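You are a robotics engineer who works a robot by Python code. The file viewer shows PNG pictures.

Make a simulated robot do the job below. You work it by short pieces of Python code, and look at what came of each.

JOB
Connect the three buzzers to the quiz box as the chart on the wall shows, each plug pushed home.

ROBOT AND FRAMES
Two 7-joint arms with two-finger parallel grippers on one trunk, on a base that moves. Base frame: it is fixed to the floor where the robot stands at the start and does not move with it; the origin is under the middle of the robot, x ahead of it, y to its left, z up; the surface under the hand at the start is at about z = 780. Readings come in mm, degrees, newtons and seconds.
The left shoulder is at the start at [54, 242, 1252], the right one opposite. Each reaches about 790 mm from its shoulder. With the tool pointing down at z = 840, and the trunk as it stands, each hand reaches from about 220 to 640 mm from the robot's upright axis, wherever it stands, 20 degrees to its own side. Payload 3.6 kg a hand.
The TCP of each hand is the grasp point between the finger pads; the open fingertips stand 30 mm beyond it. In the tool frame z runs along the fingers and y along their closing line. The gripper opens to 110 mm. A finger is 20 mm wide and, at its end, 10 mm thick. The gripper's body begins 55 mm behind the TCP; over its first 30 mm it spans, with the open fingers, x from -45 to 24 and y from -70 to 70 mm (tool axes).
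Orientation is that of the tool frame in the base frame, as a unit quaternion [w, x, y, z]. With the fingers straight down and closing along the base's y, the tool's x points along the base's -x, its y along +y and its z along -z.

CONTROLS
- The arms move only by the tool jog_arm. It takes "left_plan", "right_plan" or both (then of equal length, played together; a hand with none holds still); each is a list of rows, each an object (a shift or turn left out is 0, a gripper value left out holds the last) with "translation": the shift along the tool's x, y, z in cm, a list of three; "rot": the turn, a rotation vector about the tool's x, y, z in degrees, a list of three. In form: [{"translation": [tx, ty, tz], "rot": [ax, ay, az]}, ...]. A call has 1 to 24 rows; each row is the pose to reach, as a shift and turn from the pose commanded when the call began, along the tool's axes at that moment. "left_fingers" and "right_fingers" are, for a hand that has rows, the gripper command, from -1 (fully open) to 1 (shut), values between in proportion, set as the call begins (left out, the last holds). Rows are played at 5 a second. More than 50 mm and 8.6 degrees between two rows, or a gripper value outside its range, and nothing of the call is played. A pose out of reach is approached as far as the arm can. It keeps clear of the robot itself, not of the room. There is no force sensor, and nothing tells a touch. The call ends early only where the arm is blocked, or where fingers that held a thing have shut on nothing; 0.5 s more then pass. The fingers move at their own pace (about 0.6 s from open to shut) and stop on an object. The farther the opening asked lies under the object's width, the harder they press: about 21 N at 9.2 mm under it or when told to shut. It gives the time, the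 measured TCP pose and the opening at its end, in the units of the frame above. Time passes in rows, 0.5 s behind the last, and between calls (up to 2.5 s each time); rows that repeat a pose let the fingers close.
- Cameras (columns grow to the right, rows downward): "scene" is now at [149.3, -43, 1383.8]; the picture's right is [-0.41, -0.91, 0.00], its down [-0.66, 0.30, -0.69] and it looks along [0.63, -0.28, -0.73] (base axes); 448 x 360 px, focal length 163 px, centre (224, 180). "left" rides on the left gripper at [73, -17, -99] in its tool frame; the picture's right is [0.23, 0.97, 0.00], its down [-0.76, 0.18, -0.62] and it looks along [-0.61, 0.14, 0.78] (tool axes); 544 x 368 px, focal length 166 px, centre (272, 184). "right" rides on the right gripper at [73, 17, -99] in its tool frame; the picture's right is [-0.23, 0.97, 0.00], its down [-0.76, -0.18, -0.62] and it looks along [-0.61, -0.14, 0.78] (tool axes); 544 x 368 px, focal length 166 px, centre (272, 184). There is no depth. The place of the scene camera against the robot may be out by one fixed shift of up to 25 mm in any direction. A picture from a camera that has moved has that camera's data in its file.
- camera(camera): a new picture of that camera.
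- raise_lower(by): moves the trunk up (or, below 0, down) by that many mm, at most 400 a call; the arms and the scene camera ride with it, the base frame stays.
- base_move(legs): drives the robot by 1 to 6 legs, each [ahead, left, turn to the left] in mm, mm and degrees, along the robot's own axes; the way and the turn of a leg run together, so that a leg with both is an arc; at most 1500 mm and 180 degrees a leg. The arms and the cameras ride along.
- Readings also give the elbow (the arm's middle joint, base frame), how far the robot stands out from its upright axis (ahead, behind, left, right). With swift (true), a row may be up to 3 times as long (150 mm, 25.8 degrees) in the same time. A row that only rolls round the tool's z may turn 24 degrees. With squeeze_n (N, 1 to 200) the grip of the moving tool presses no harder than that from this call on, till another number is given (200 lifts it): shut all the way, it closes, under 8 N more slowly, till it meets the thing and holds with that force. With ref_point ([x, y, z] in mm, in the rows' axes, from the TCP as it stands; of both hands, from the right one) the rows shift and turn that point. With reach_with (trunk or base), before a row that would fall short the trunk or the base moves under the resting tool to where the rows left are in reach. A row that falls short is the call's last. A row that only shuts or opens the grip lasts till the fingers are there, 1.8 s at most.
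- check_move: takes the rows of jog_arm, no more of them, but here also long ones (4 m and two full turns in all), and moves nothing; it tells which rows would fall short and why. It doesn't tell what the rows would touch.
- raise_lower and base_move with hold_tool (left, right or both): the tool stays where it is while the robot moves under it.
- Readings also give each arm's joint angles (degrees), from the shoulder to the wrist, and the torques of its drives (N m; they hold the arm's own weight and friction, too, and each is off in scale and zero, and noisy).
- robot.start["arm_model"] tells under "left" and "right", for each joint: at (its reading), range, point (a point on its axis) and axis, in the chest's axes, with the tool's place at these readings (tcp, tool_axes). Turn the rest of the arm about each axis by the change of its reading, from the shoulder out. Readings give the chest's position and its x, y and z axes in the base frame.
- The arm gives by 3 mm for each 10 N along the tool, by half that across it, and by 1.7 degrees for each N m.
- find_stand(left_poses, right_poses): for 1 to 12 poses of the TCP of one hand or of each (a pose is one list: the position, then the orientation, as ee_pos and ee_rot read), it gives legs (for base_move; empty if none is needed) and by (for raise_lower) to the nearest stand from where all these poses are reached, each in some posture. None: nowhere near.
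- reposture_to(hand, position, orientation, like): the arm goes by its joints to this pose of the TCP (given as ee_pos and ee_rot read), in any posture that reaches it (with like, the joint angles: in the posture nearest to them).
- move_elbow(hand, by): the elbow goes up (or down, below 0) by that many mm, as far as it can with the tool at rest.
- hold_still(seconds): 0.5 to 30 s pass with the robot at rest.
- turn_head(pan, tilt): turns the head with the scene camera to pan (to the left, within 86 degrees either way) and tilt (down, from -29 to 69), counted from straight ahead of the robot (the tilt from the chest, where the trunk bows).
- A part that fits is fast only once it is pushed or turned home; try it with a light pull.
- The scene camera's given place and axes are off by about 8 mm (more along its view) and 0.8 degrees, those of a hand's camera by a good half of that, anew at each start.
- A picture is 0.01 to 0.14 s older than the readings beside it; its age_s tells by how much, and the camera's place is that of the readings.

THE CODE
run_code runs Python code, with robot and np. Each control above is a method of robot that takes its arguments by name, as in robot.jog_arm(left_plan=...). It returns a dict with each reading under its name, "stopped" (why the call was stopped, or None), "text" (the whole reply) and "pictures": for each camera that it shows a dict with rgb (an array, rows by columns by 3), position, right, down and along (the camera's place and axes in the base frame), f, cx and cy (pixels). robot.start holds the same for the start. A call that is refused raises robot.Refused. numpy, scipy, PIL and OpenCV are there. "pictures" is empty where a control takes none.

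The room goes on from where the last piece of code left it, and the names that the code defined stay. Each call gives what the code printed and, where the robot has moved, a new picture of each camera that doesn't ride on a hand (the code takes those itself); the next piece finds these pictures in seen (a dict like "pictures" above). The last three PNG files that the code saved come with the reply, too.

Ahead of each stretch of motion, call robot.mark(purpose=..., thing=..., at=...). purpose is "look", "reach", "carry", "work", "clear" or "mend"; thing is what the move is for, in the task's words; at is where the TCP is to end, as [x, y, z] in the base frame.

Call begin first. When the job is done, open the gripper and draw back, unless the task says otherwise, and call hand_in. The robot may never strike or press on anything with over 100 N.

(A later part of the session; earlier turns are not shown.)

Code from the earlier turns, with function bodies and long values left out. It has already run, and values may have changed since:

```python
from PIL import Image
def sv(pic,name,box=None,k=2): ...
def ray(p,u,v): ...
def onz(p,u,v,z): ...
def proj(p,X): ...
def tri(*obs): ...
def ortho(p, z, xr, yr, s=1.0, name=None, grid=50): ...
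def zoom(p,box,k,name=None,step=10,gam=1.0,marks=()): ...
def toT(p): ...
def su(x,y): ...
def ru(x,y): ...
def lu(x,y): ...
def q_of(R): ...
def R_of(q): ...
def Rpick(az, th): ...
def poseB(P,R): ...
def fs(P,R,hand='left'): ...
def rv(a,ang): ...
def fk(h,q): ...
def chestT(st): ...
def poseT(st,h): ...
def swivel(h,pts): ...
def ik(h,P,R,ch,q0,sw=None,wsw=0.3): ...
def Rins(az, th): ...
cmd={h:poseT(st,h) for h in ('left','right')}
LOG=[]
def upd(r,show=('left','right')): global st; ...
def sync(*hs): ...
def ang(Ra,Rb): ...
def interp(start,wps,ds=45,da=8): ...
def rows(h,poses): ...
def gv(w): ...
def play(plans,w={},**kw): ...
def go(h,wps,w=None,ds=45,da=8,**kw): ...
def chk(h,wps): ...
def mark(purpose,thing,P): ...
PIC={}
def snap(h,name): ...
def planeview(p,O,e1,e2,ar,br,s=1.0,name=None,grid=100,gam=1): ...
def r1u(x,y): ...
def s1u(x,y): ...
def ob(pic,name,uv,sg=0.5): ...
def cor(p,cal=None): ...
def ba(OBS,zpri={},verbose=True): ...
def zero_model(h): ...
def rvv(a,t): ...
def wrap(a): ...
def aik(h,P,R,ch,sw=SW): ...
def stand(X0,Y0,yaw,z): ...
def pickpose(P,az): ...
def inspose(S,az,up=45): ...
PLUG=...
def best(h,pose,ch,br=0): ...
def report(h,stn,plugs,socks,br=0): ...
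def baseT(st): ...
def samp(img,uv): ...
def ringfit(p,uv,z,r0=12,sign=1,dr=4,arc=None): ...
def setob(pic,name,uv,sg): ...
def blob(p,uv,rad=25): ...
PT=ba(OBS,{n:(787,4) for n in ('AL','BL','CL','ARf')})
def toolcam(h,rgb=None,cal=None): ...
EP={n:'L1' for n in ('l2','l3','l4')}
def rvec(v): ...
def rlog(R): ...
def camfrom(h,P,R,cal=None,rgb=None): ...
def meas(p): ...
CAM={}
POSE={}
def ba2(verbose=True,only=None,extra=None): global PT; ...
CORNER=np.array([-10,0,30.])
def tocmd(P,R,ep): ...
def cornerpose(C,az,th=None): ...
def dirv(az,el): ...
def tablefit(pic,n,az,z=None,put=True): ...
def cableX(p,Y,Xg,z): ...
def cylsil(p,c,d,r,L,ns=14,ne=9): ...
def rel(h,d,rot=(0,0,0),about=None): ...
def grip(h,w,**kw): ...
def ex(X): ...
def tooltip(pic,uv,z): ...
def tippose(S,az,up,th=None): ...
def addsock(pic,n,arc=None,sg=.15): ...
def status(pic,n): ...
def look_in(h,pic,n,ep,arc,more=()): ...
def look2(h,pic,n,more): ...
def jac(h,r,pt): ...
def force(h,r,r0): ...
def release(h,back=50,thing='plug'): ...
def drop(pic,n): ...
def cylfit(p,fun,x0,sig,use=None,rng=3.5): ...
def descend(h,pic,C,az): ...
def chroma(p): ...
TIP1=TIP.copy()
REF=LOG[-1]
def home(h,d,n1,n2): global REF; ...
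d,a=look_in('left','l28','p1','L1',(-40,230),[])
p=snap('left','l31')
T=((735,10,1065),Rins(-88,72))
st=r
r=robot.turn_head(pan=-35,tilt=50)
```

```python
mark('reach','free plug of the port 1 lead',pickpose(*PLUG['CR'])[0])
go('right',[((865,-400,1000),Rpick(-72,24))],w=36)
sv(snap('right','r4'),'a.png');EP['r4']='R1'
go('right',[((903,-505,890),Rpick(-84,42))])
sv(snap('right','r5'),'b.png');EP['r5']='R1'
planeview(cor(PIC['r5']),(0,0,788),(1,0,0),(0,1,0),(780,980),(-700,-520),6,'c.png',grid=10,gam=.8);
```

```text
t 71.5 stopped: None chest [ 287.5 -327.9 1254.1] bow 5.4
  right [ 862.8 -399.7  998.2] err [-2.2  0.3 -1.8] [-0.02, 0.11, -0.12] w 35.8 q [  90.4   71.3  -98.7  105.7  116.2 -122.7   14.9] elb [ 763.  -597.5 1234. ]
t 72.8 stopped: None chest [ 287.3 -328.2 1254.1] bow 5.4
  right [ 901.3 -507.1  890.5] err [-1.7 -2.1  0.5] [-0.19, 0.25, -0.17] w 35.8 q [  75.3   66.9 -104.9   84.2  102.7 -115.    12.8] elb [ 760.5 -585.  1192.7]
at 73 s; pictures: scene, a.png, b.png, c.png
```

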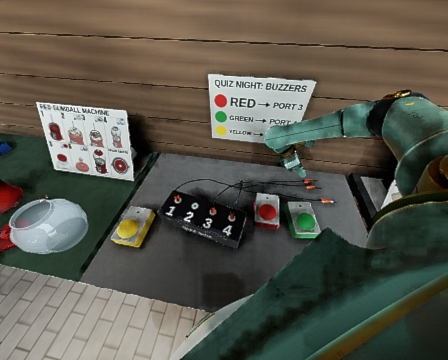

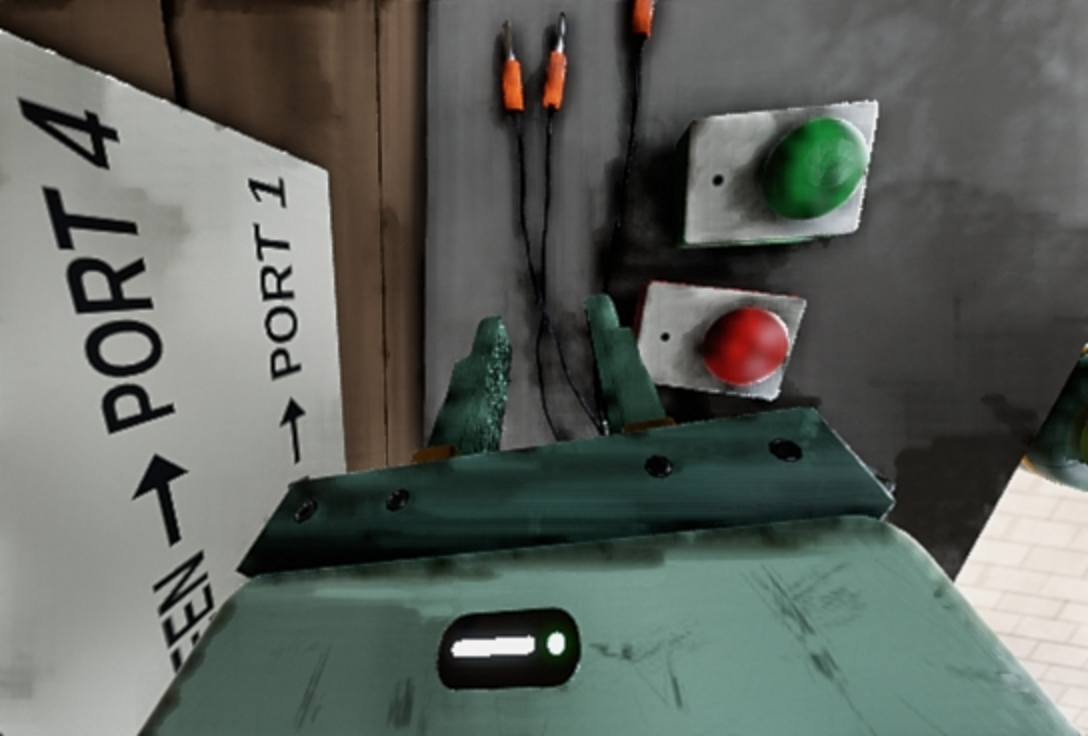

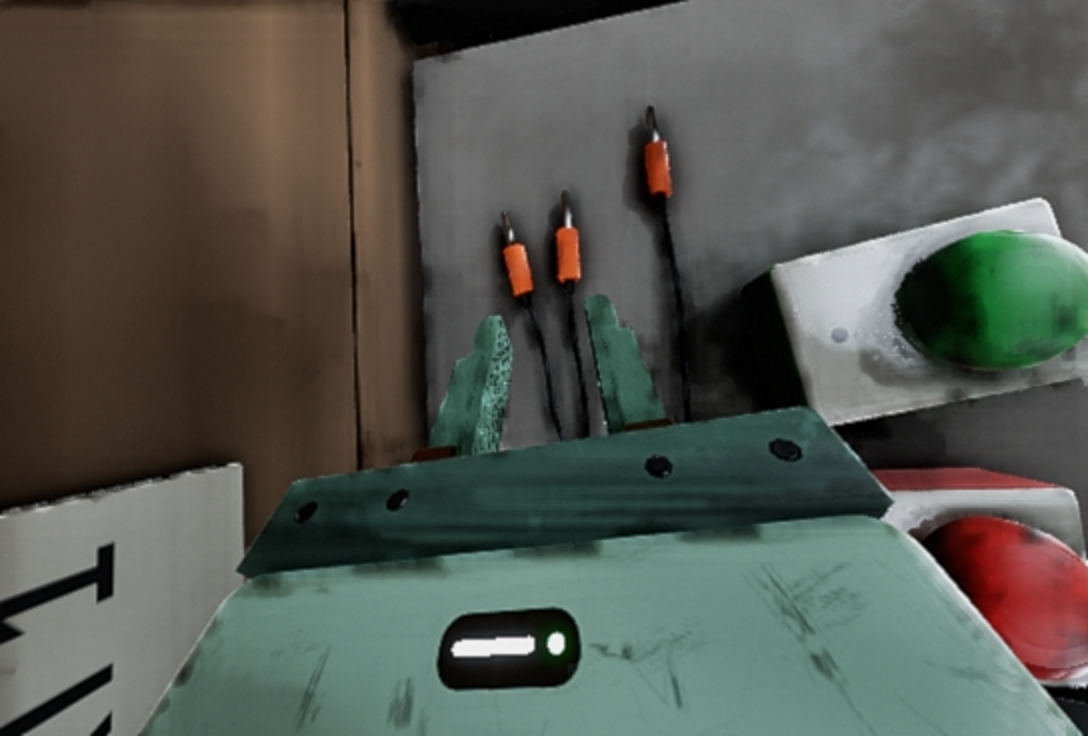

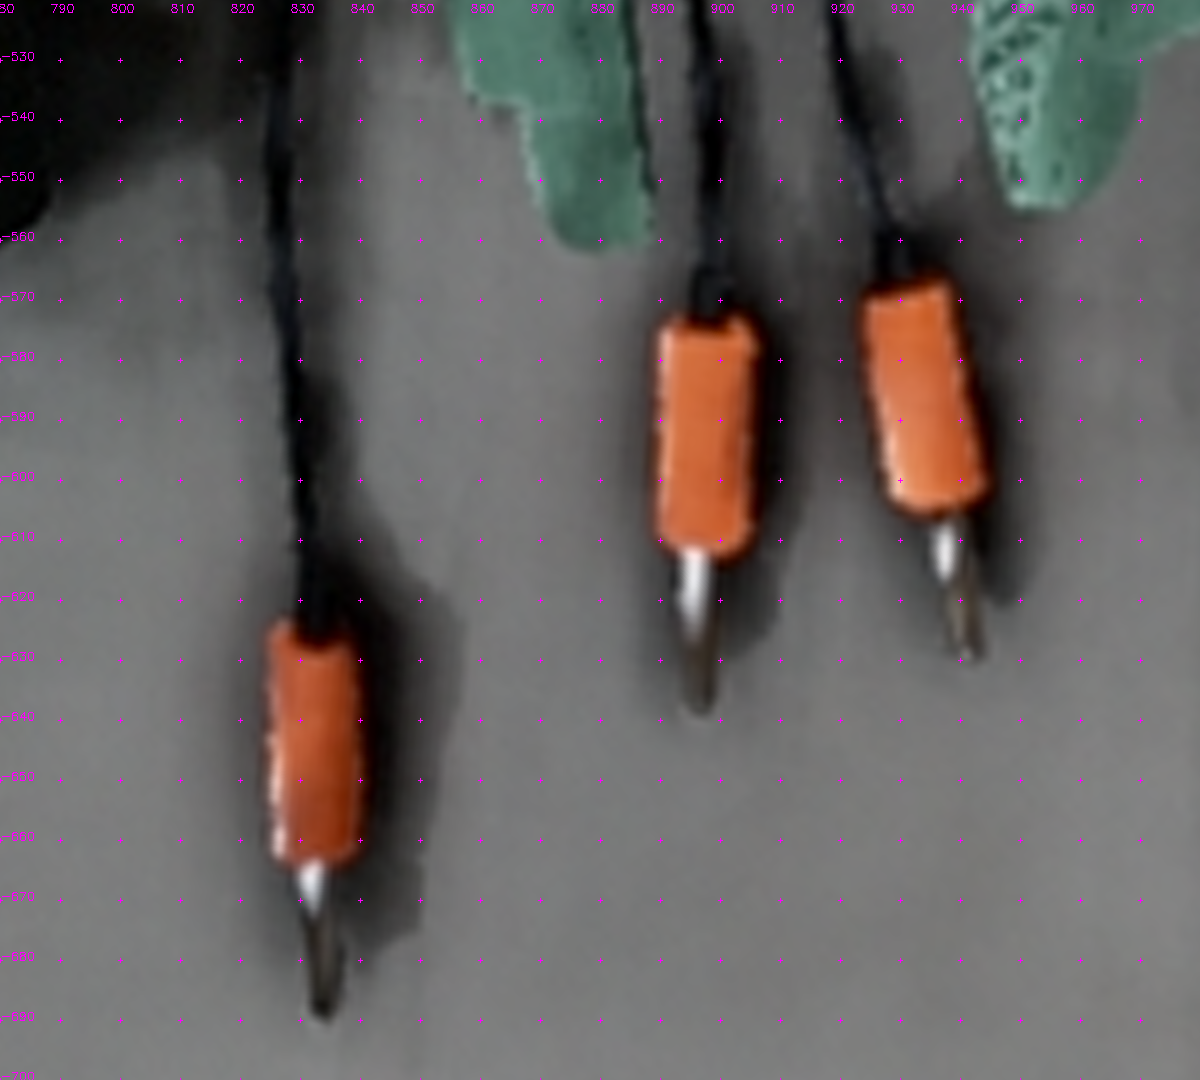

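```python
PT.update(A2=np.array([832,-643,788.]),B2=np.array([897,-591,788.]),C2=np.array([934,-585,788.]))
for n,az in (('A2',-88.5),('B2',-92),('C2',-80.5)):
    tablefit('r5',n,az)
    if n!='A2': tablefit('r4',n,az)
addsock('r3','red',sg=.2);addsock('r3','p2',sg=.2);addsock('r4','red');addsock('r4','grn');addsock('r5','grn')
_ex2=ex
def ex(X): return _ex2(X)+[(X[n][2]-X['AL'][2])/.4 for n in ('A2','B2','C2','A3','B3') if n in X]
ba2(extra=ex,only=('A2','B2','C2','red','grn','yel'))
C=PT['C2'];hd=dirv(-80.7,0)
go('right',[tocmd(*cornerpose(np.r_[(C-9*hd)[:2],804],-80.7),'R1')],w=23,ds=30)
p=snap('right','r6');EP['r6']='R1'
tablefit('r6','C2',-80.5);tablefit('r6','A2',-88.5)
ba2(False,extra=ex);P,R=POSE['r6'];print(PT['C2'],'corner',P+R@CORNER,'az',np.degrees(np.arctan2(R[1,2],R[0,2])),P-cmd['right'][0])
sv(p,'b.png');planeview(CAM['r6'],(0,0,788),(1,0,0),(0,1,0),(870,990),(-660,-540),7,'c.png',grid=10,gam=.8)
tiles=[]
for n in ('r4','r5','r6'):
    q=toolcam('right',PIC[n]['rgb']);w=PIC[n]['w']['right']+2
    tiles.append(zoom(q,(230,138,315,185),8,marks=proj(q,[(x,sg*w/2,30) for x in (-10,10) for sg in (-1,1)]),gam=.7))
Image.fromarray(np.vstack(tiles)).save('a.png')
```

```text
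r5 A2 [832.72, -641.65, -87.94, 6.76, 35.8] 0.16
r5 B2 [897.54, -590.19, -91.41, 7.41, 36.58] 0.1
r4 B2 [894.39, -587.73, -92.91, 7.15, 37.42] 0.24
r5 C2 [933.13, -583.85, -78.99, 7.36, 35.63] 0.1
r4 C2 [929.59, -581.43, -80.14, 7.51, 34.44] 0.12
r3 red [352.46, 17.24] pred [351.9  18.1] r 3.55 0.07
r3 p2 [305.98, 159.57] pred [305.9 159.6] r 12.39 0.22
r4 red [332.62, 168.53] pred [332.  168.7] r 3.49 0.08
r4 grn [358.99, 90.19] pred [357.9  91.4] r 3.66 0.09
r5 grn [419.84, 167.56] pred [420.8 170.3] r 3.96 0.07
chi2 366 dof 482
scene [-12.77, 15.37, -2.6, 0.29, -0.09, -0.01] [3.63, 4.27, 2.9, 0.34, 0.28, 0.17]
left [-0.42, -2.27, 5.63, 0.41, -0.19, 0.12] [0.23, 0.23, 0.26, 0.06, 0.06, 0.05]
right [-0.89, -2.85, -2.29, -0.13, -0.08, -0.22] [0.39, 0.38, 0.46, 0.08, 0.07, 0.07]
{'L1': [-1.61, 0.88, 0.18, -0.01, 0.01, -0.02], 'L1c': [-0.49, 0.5, 0.62, 0.21, -0.07, 0.18], 'R1': [-0.93, -0.4, 0.06, -0.07, 0.12, -0.16]}
A2 [ 831.3 -638.9  788. ] [0.6 0.8 0.6] [('r5', 0.0, -0.0)]
B2 [ 895.5 -587.7  788. ] [0.6 0.7 0.6] [('r5', 0.1, 0.1), ('r4', -0.1, -0.2)]
C2 [ 930.7 -581.4  788. ] [0.6 0.7 0.6] [('r5', 0.1, 0.1), ('r4', -0.1, -0.1)]
grn [ 758.3 -516.   825.4] [0.5 0.5 0.6] [('l2', 0.2, 0.3), ('s2', -0.2, -0.2), ('s1', 0.4, 0.2), ('r4', 0.0, 0.1), ('r5', -0.0, -0.0)]
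red [ 773.4 -391.6  825.1] [0.4 0.4 0.5] [('s1', 0.2, 0.2), ('r0', -0.0, 0.0), ('l2', 0.0, -0.1), ('s2', -0.1, -0.1), ('l8', -0.2, 0.1), ('r3', 0.0, 0.0), ('r4', -0.0, -0.0)]
yel [625.2  81.6 825.3] [0.5 0.4 0.5] [('s1', -0.1, 0.3), ('r1', -0.0, 0.2), ('l0', -0.4, -0.5), ('l5', 0.1, -0.1), ('l4', -0.0, 0.1)]
t 74.0 stopped: None chest [ 287.2 -328.1 1254.1] bow 5.4
  right [ 927.3 -559.1  832.2] err [-1.5 -2.9  0.9] [-0.06, 0.2, -0.17] w 23.1 q [  65.6   62.  -106.    69.4   90.8 -102.     1. ] elb [ 760.  -569.3 1161.4]
r6 C2 [931.07, -582.21, -79.09, 7.42, 34.69] 0.21
r6 A2 [829.19, -640.99, -88.28, 4.66, 36.72] 0.31
chi2 383 dof 498
[ 931.  -581.8  788.1] corner [ 929.5 -572.5  803.9] az -80.7405955576572 [-1.8 -1.   0. ]
at 74 s; pictures: scene, b.png, c.png, a.png
```

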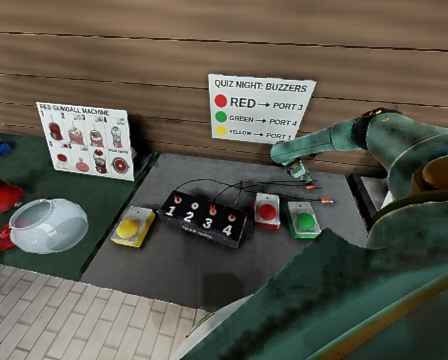

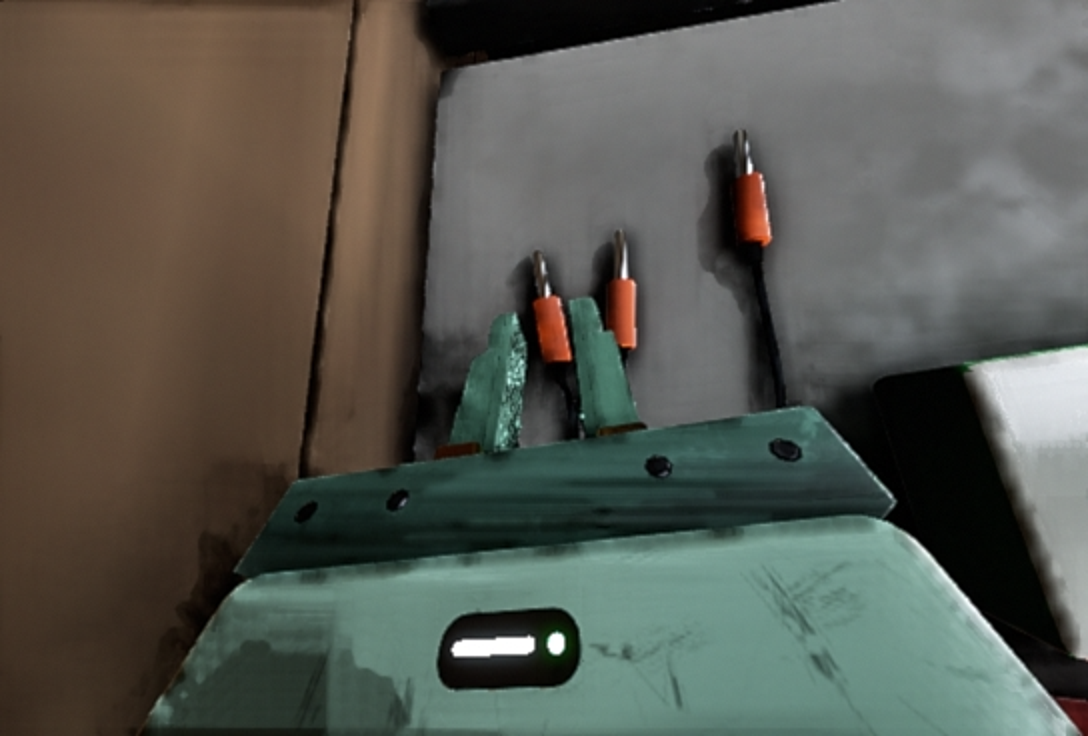

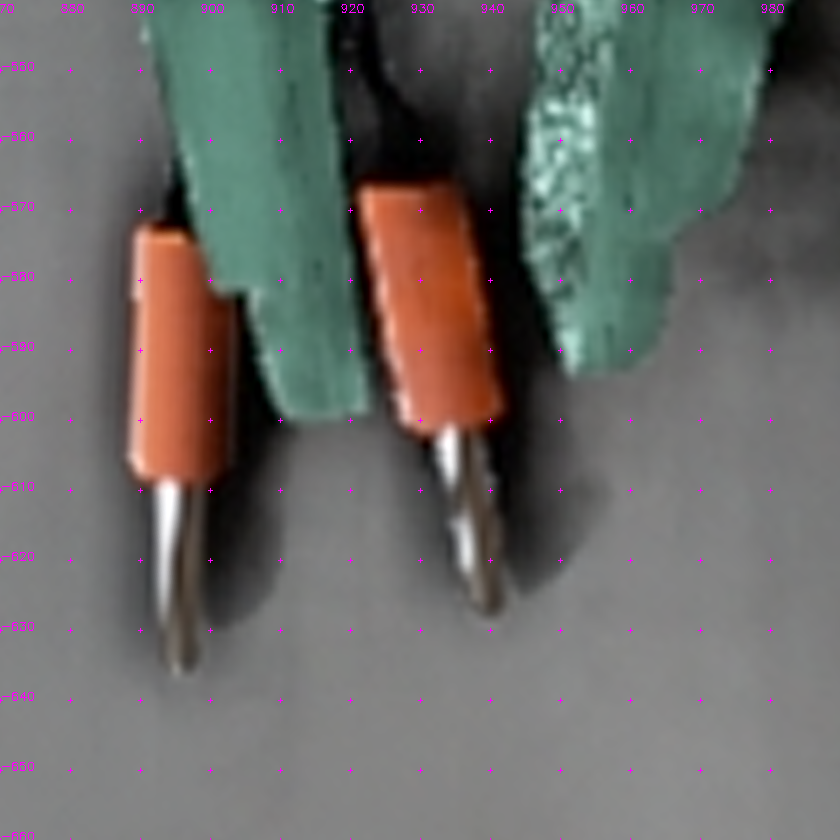

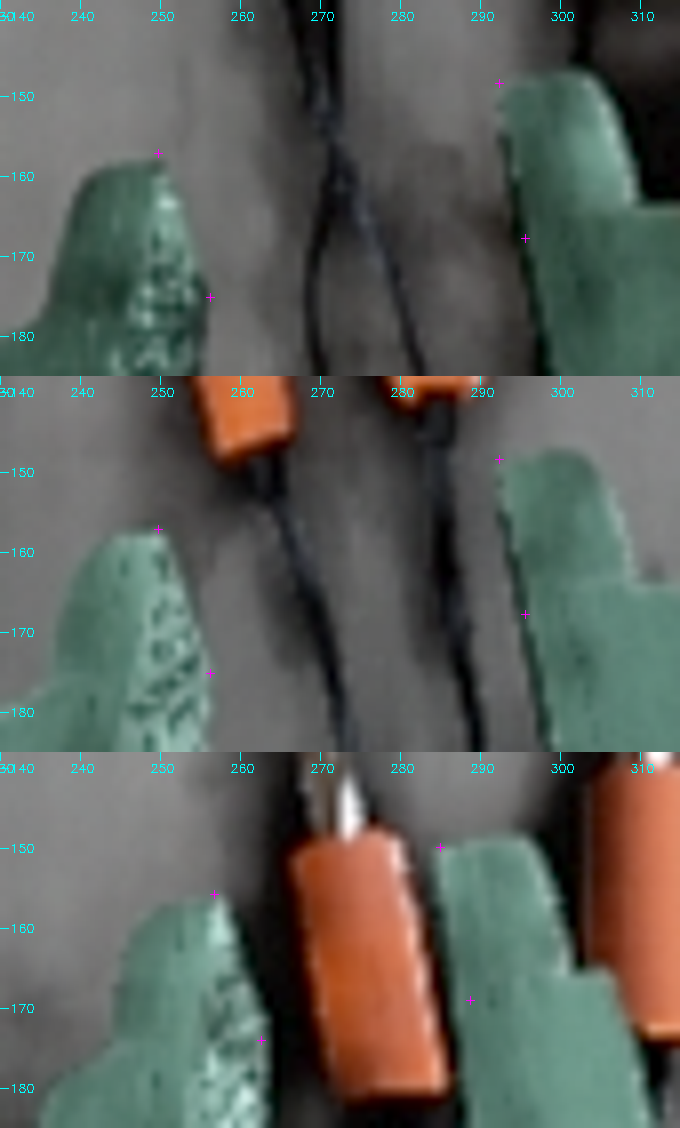

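```python
drop('r6','A2')
hd=dirv(-79.6,0);descend('right','r6',np.r_[(PT['C2']-.8*hd)[:2]+[.6,0],781.2],-79.6)
snap('right','r7')
grip('right',0)
snap('right','r8')
Image.fromarray(np.hstack([zoom(PIC[n],(230,105,330,225),7,gam=.8) for n in ('r7','r8')])).save('a.png')
tablefit('r7','C2',-80);tablefit('r8','B2',-91);EP.update(r7='R1',r8='R1');ba2(False,extra=ex)
for n in ('r7','r8'): print(POSE[n][0]+POSE[n][1]@CORNER)
sv(snap('scene','s34'),'c.png',(100,110,360,260),5)
```

```text
t 75.7 stopped: None chest [ 287.3 -328.  1254.1] bow 5.4
  right [ 928.5 -565.   807.8] err [-2.  -0.3 -0.9] [-0.12, 0.1, -0.07] w 23.1 q [  62.3   59.6 -105.9   64.5   87.9  -96.6   -2.4] elb [ 754.4 -560.6 1146.9]
t 76.3 stopped: None chest [ 287.4 -328.2 1254.1] bow 5.4
  right [ 929.1 -565.2  807.8] err [-1.4 -0.5 -0.9] [-0.12, 0.1, -0.07] w 11.9 q [  62.2   59.5 -105.9   64.3   87.9  -96.5   -2.5] elb [ 754.4 -560.6 1146.9]
r7 C2 [933.58, -604.97, -89.32, 6.7, 40.54] 0.64
r8 B2 [895.75, -589.99, -90.42, 6.64, 34.7] 0.16
chi2 1146 dof 524
[ 931.4 -567.9  776.3]
[ 932.2 -582.3  781.7]
at 76 s; pictures: scene, a.png, c.png
```

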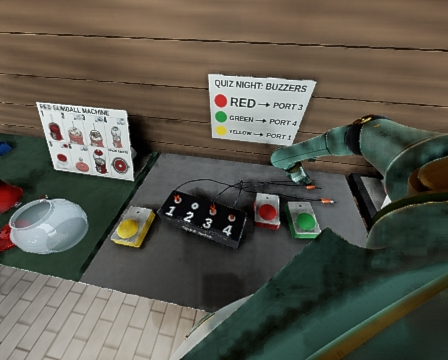

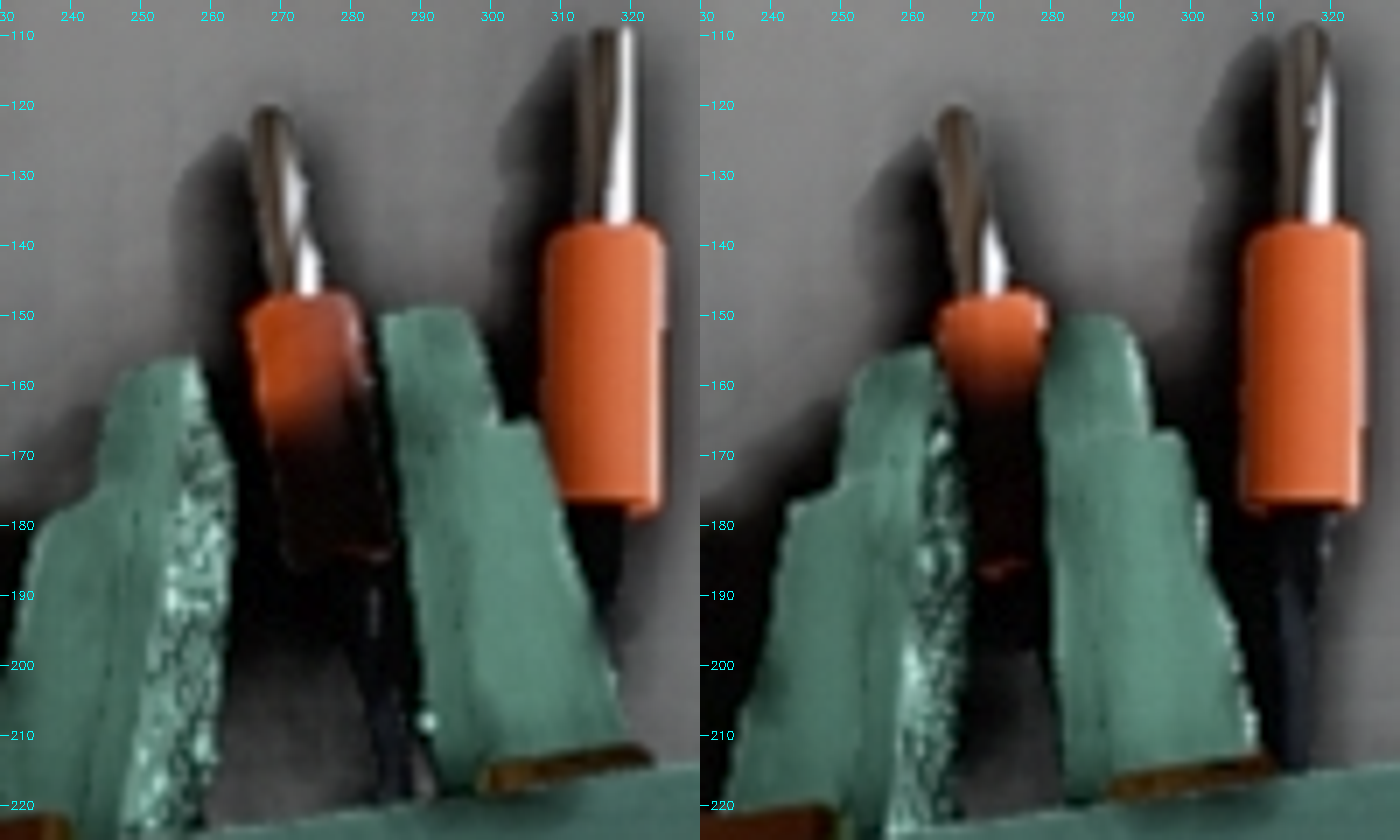

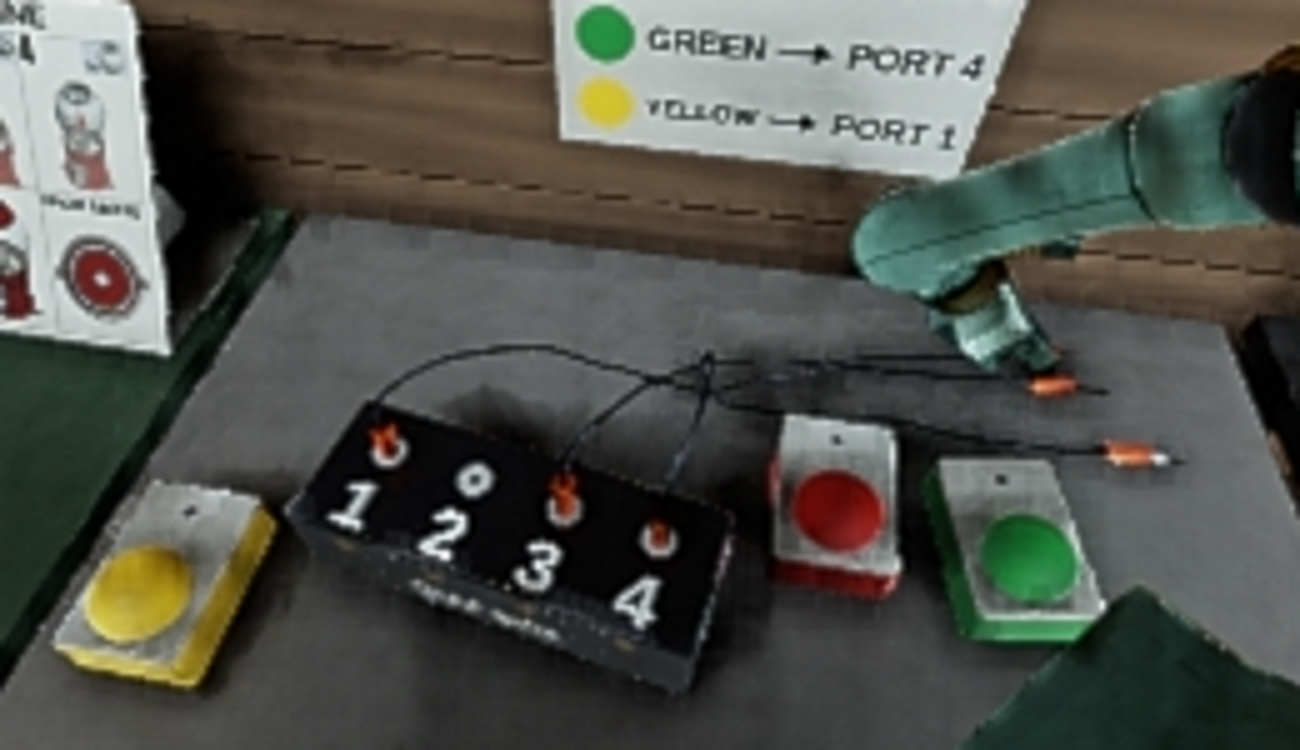

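```python
drop('r7','C2');ba2(False,extra=ex);ba2(False,extra=ex)
for n in ('r7','r8'): print(POSE[n][0]+POSE[n][1]@CORNER)
TIP=tooltip('r8',(266.3,119.9),788.0);print(TIP)
DIRP=POSE['r8'][1].T@dirv(-79.6,0);DIRP[1]=0;print(np.round(DIRP,4).tolist())
assert np.linalg.norm(TIP-TIP1)<3.5
P,R=cmd['right']
wps=[(P+[-3,10,40],R,22),((895,-400,1010),Rpick(-85,36)),((865,-120,1020),Rpick(-90,15)),((790,60,990),Rpick(-108,-12)),tocmd(*tippose(PT['yel']+[45,-12,0],48,40),'R1')]
print([best('right',(np.array(w[0],float),w[1]),chestT(st)) for w in wps])
r=chk('right',wps+[tocmd(*tippose(PT['yel'],48,u),'R1') for u in (9,-38)])
if 'every row' in r['text']:
    mark('carry','plug to the yellow buzzer',tippose(PT['yel'],48,3)[0])
    go('right',wps,ds=44)
    p=snap('right','r9');EP['r9']='R1y';sv(p,'b.png');zoom(p,(230,70,350,200),8,'a.png',gam=.7);sv(snap('scene','s35'),'c.png',(100,110,360,260),5)
```

```text
chi2 389 dof 522
chi2 389 dof 522
[ 931.7 -580.6  781.5]
[ 932.1 -579.4  780.9]
[28.4 -0.3 62.1]
[0.6682, 0.0, 0.7439]
[52, 31, 26, 5, 32]
right every row is in reach
t 81.8 stopped: None chest [ 287.6 -328.  1254.1] bow 5.4
  right [681.   58.1 942.9] err [-2.1  2.5  0.5] [-0.26, -0.03, 0.16] w 11.9 q [  86.3    9.7 -106.4   79.1   65.7  -70.5   99.1] elb [ 707.4 -282.8 1192.1]
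t 83.1 stopped: None chest [ 287.3 -327.9 1254.1] bow 5.4
  right [653.9  54.8 932.8] err [-2.5  0.2  2.3] [0.0, 0.18, -0.17] w 11.9 q [  83.3    7.3 -107.6   82.5   56.5  -77.6  115.8] elb [ 692.6 -279.  1177.3]
at 83 s; pictures: scene, b.png, a.png, c.png
```

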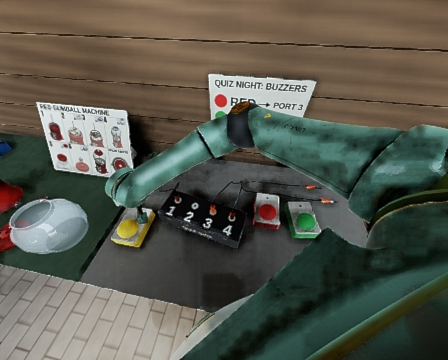

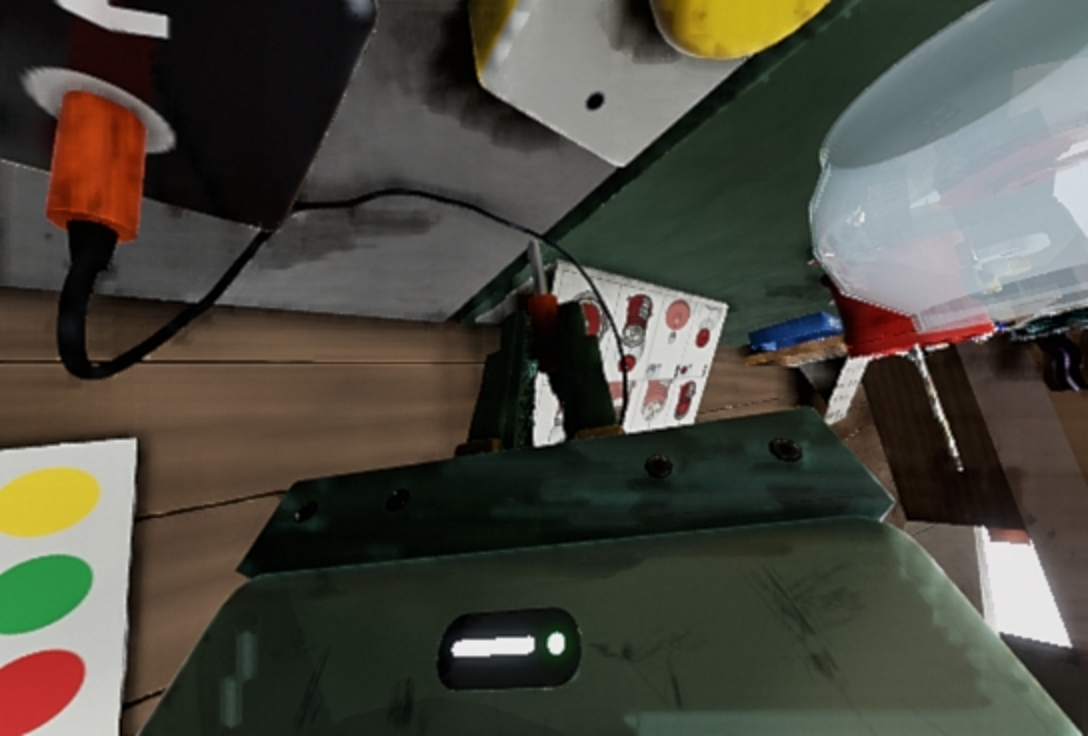

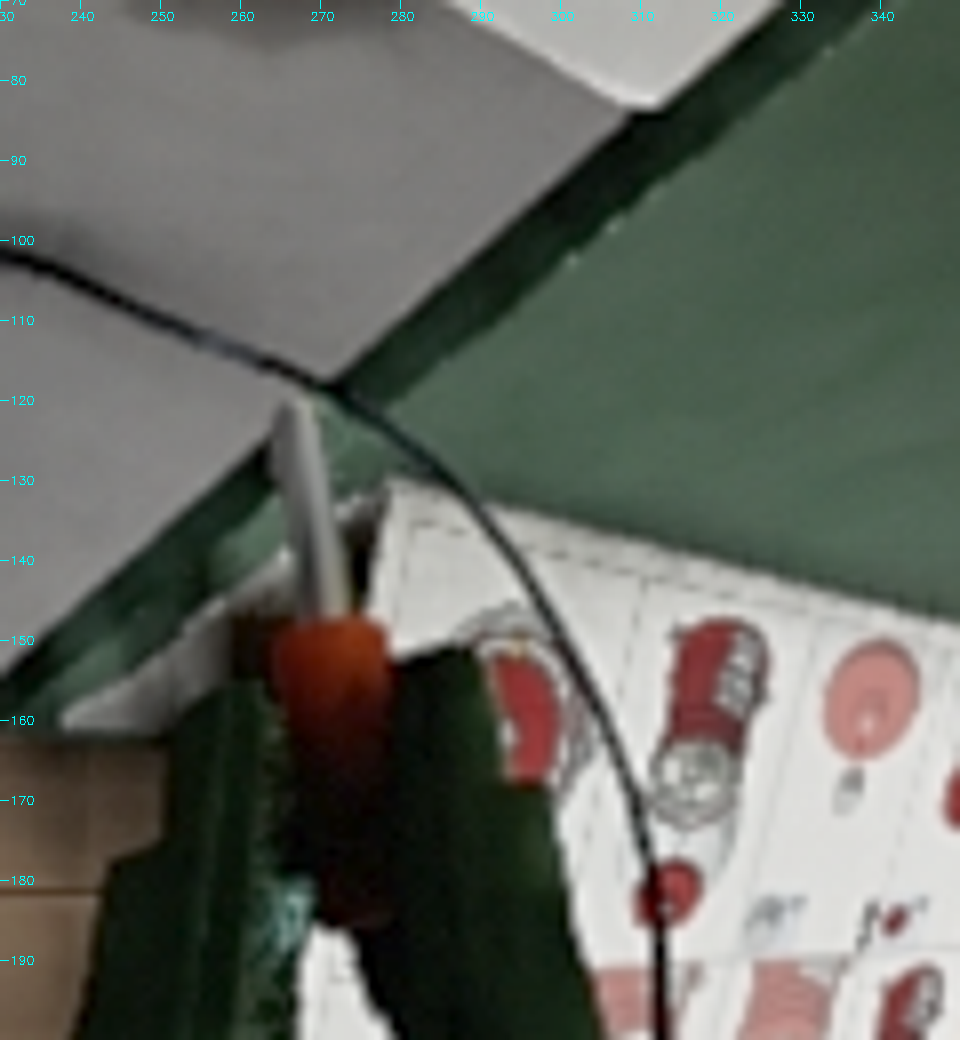

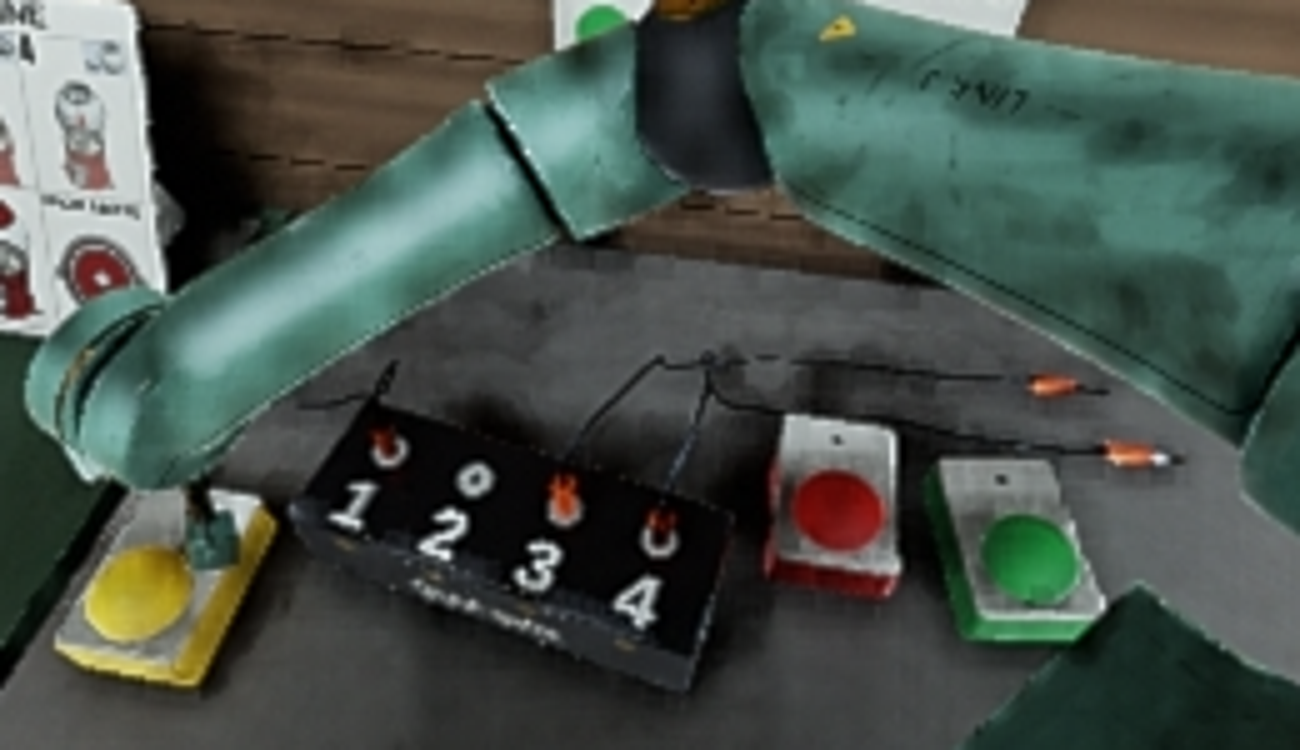

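```python
addsock('r9','yel');ba2(extra=ex,only=('yel',));d,a=status('r9','yel')
def hover(h,d,a,pic,n,ep,up=9):
    go(h,[rel(h,np.array([0,0,up])-d,np.degrees(np.cross(a,[0,0,-1])),TIP)],ds=16)
    p=snap(h,pic);EP[pic]=ep;addsock(pic,n);ba2(False,extra=ex);d,a=status(pic,n);P,R=POSE[pic]
    zoom(p,(230,85,320,195),10,'a.png',gam=.7,marks=proj(CAM[pic],[P+R@TIP,PT[n],P+R@(TIP-31*DIRP)]));sv(p,'b.png')
    P1,R1,P2,R2=meas(p);print(P-cmd[h][0],P1-cmd[h][0],P2-cmd[h][0])
    return d,a
d,a=hover('right',d,a,'r10','yel','R1y')
```

```text
r9 yel [297.57, 50.87] pred [298.6  48.2] r 3.63 0.05
chi2 395 dof 530
scene [-12.75, 15.1, -3.03, 0.27, -0.07, 0.0] [3.63, 4.27, 2.89, 0.34, 0.28, 0.17]
left [-0.37, -2.28, 5.64, 0.38, -0.21, 0.13] [0.23, 0.23, 0.25, 0.06, 0.06, 0.05]
right [-0.82, -2.46, -2.64, -0.05, -0.09, -0.19] [0.37, 0.35, 0.41, 0.08, 0.07, 0.07]
{'L1': [-1.59, 0.83, 0.18, -0.02, 0.01, -0.02], 'L1c': [-0.46, 0.45, 0.61, 0.21, -0.07, 0.18], 'R1': [-0.73, -0.28, 0.1, -0.1, 0.11, -0.14], 'R1y': [-3.34, 1.4, 2.23, -0.0, 0.2, -0.18]}
yel [625.6  81.3 825.5] [0.4 0.4 0.4] [('s1', -0.0, 0.3), ('r1', -0.2, 0.2), ('l0', -0.5, -0.4), ('l5', 0.1, -0.1), ('l4', 0.0, 0.1), ('r9', 0.0, -0.0)]
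tip-socket [42.16, -9.91, 42.45] lean deg [-0.05, 0.15]
t 84.4 stopped: None chest [ 285.3 -327.6 1254.8] bow 5.4
  right [611.3  64.5 897.5] err [-2.9 -0.2  0.5] [0.15, 0.23, -0.17] w 11.9 q [  78.8    0.6 -109.6   77.3   53.6  -78.5  120. ] elb [ 661.8 -258.8 1154.4]
r10 yel [265.59, 113.3] pred [265. 112.] r 3.53 0.07
chi2 401 dof 544
tip-socket [-0.11, -0.64, 7.33] lean deg [-0.06, 0.13]
[-2.4  0.9  0.9] [-2.9 -0.2  0.5] [-1.7  2.1  1.4]
at 84 s; pictures: scene, a.png, b.png
```

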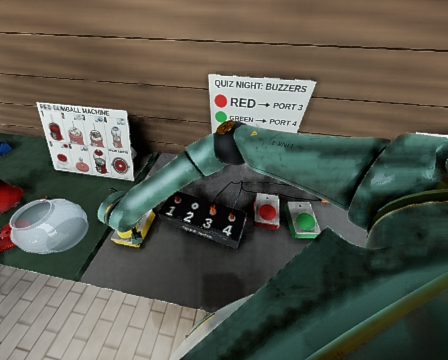

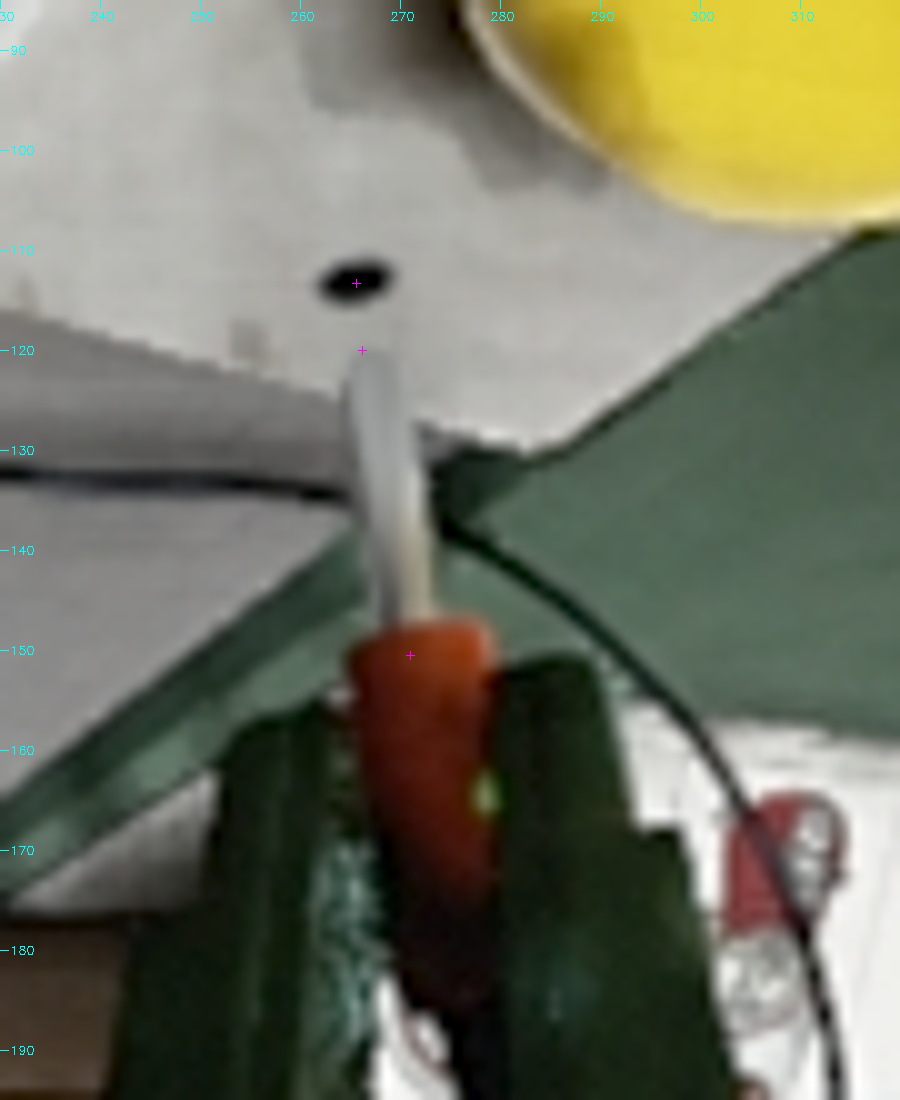

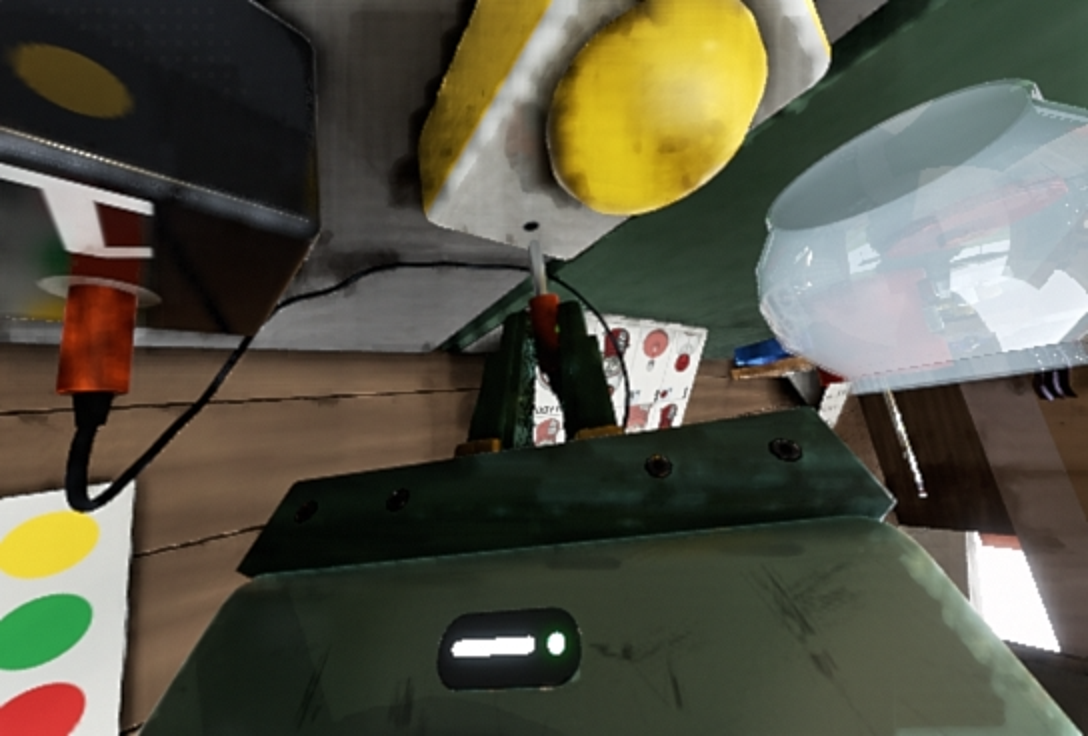

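```python
def enter(h,d,pic,prev,n):
    P0,R0_=POSE[prev];c0=cmd[h][0].copy()
    go(h,[rel(h,np.array([0,0,2])-d),rel(h,np.array([0,0,-8])-d)],ds=3.5)
    p=snap(h,pic);P=P0+cmd[h][0]-c0;c=camfrom(h,P,R0_)
    zoom(p,(230,85,320,195),10,'a.png',gam=.7,marks=proj(c,[PT[n],P+R0_@(TIP-31*DIRP)]));sv(p,'b.png')
    print('force',force(h,LOG[-1],LOG[-2]))
TIP[1]=0;d,a=status('r10','yel')
mark('work','plug into the yellow buzzer',tippose(PT['yel'],48,-31)[0])
enter('right',d,'r11','r10','yel')
```

```text
tip-socket [-0.34, -0.43, 7.33] lean deg [-0.06, 0.13]
t 86.0 stopped: None chest [ 285.  -327.4 1254.8] bow 5.4
  right [612.1  64.5 884.1] err [-2.4 -0.6  2.4] [0.09, 0.44, -0.0] w 11.9 q [  77.1    0.  -110.1   75.    51.6  -76.5  119.5] elb [ 656.8 -257.1 1148.7]
force [ 1.7 -1.   1.2]
at 86 s; pictures: scene, a.png, b.png
```

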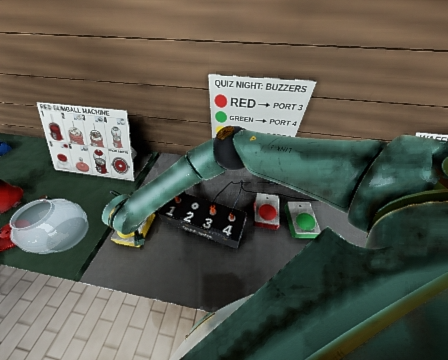

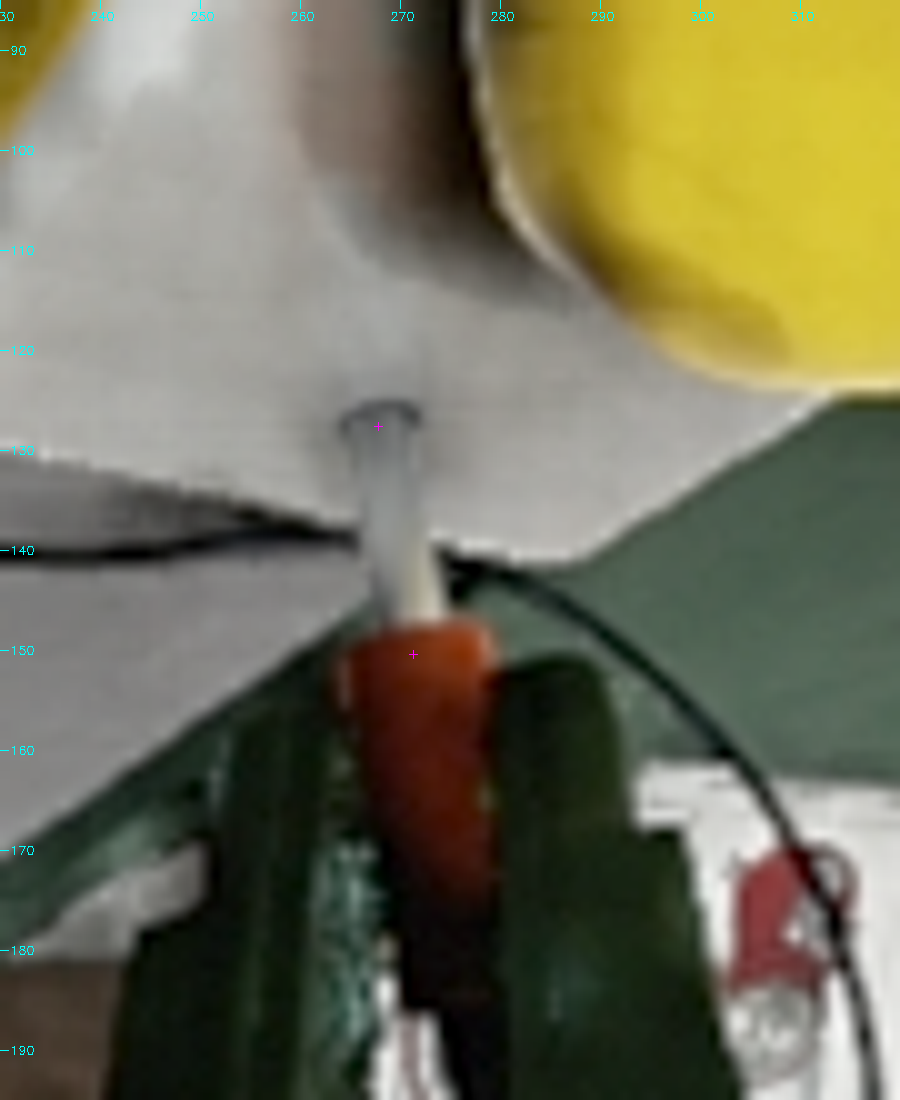

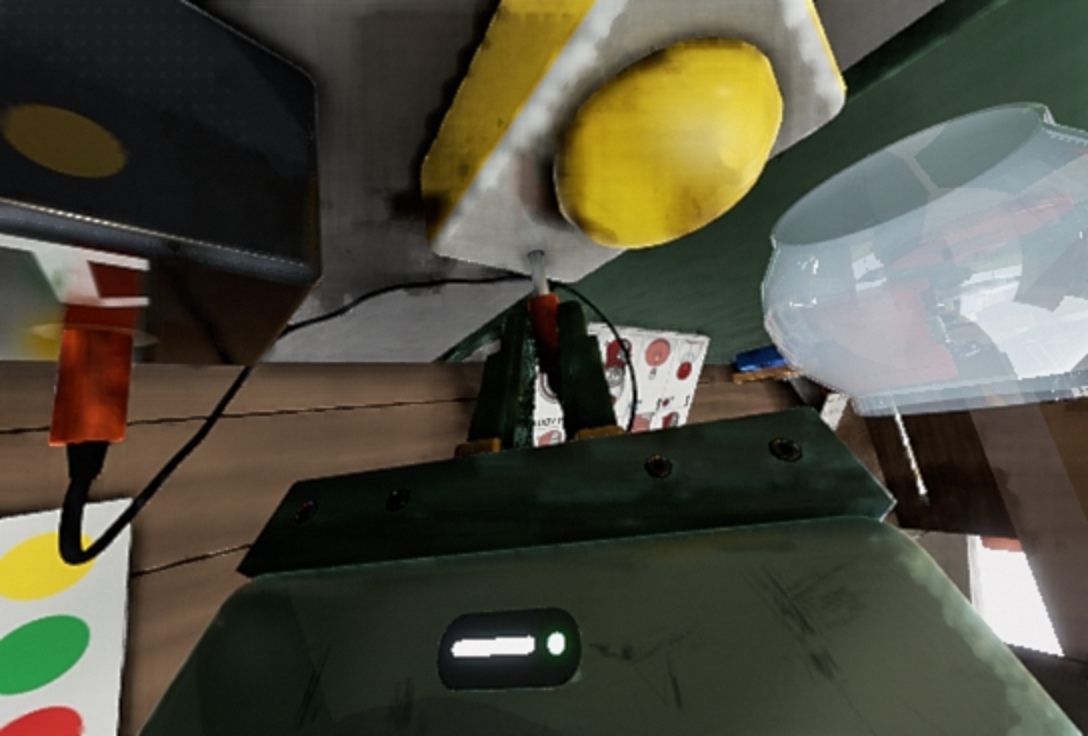

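```python
def home(h,depth,n1,n2):
    global REF
    REF=LOG[-1];dz=-37.8-depth
    go(h,[rel(h,(0,0,dz+9)),(*rel(h,(0,0,dz)),3)],ds=5.5);snap(h,n1);print('force',force(h,LOG[-1],REF))
    go(h,[rel(h,(0,0,8.3))],ds=4.2);snap(h,n2);print('force',force(h,LOG[-1],REF))
    Image.fromarray(np.hstack([zoom(PIC[n],(235,110,310,200),9,gam=.7) for n in (n1,n2)])).save('a.png');sv(PIC[n2],'b.png')
home('right',-7.2,'r12','r13')
```

```text
t 87.7 stopped: None chest [ 284.9 -328.1 1255.4] bow 5.3
  right [611.7  64.  858.8] err [-2.8 -1.1  7.7] [0.75, -0.47, -0.09] w 11.9 q [  73.8   -1.5 -111.1   70.5   47.4  -73.9  119.4] elb [ 647.6 -255.1 1130.6]
force [  3.    9.6 -22.2]
t 88.4 stopped: None chest [ 284.9 -326.1 1254.7] bow 5.4
  right [613.   64.3 859.5] err [-1.5 -0.7  0.1] [0.22, -0.21, 0.02] w 11.9 q [  74.    -1.  -110.8   71.3   48.   -74.   119. ] elb [ 648.3 -258.5 1130.1]
force [-0.2  0.6  0.7]
at 88 s; pictures: scene, a.png, b.png
```

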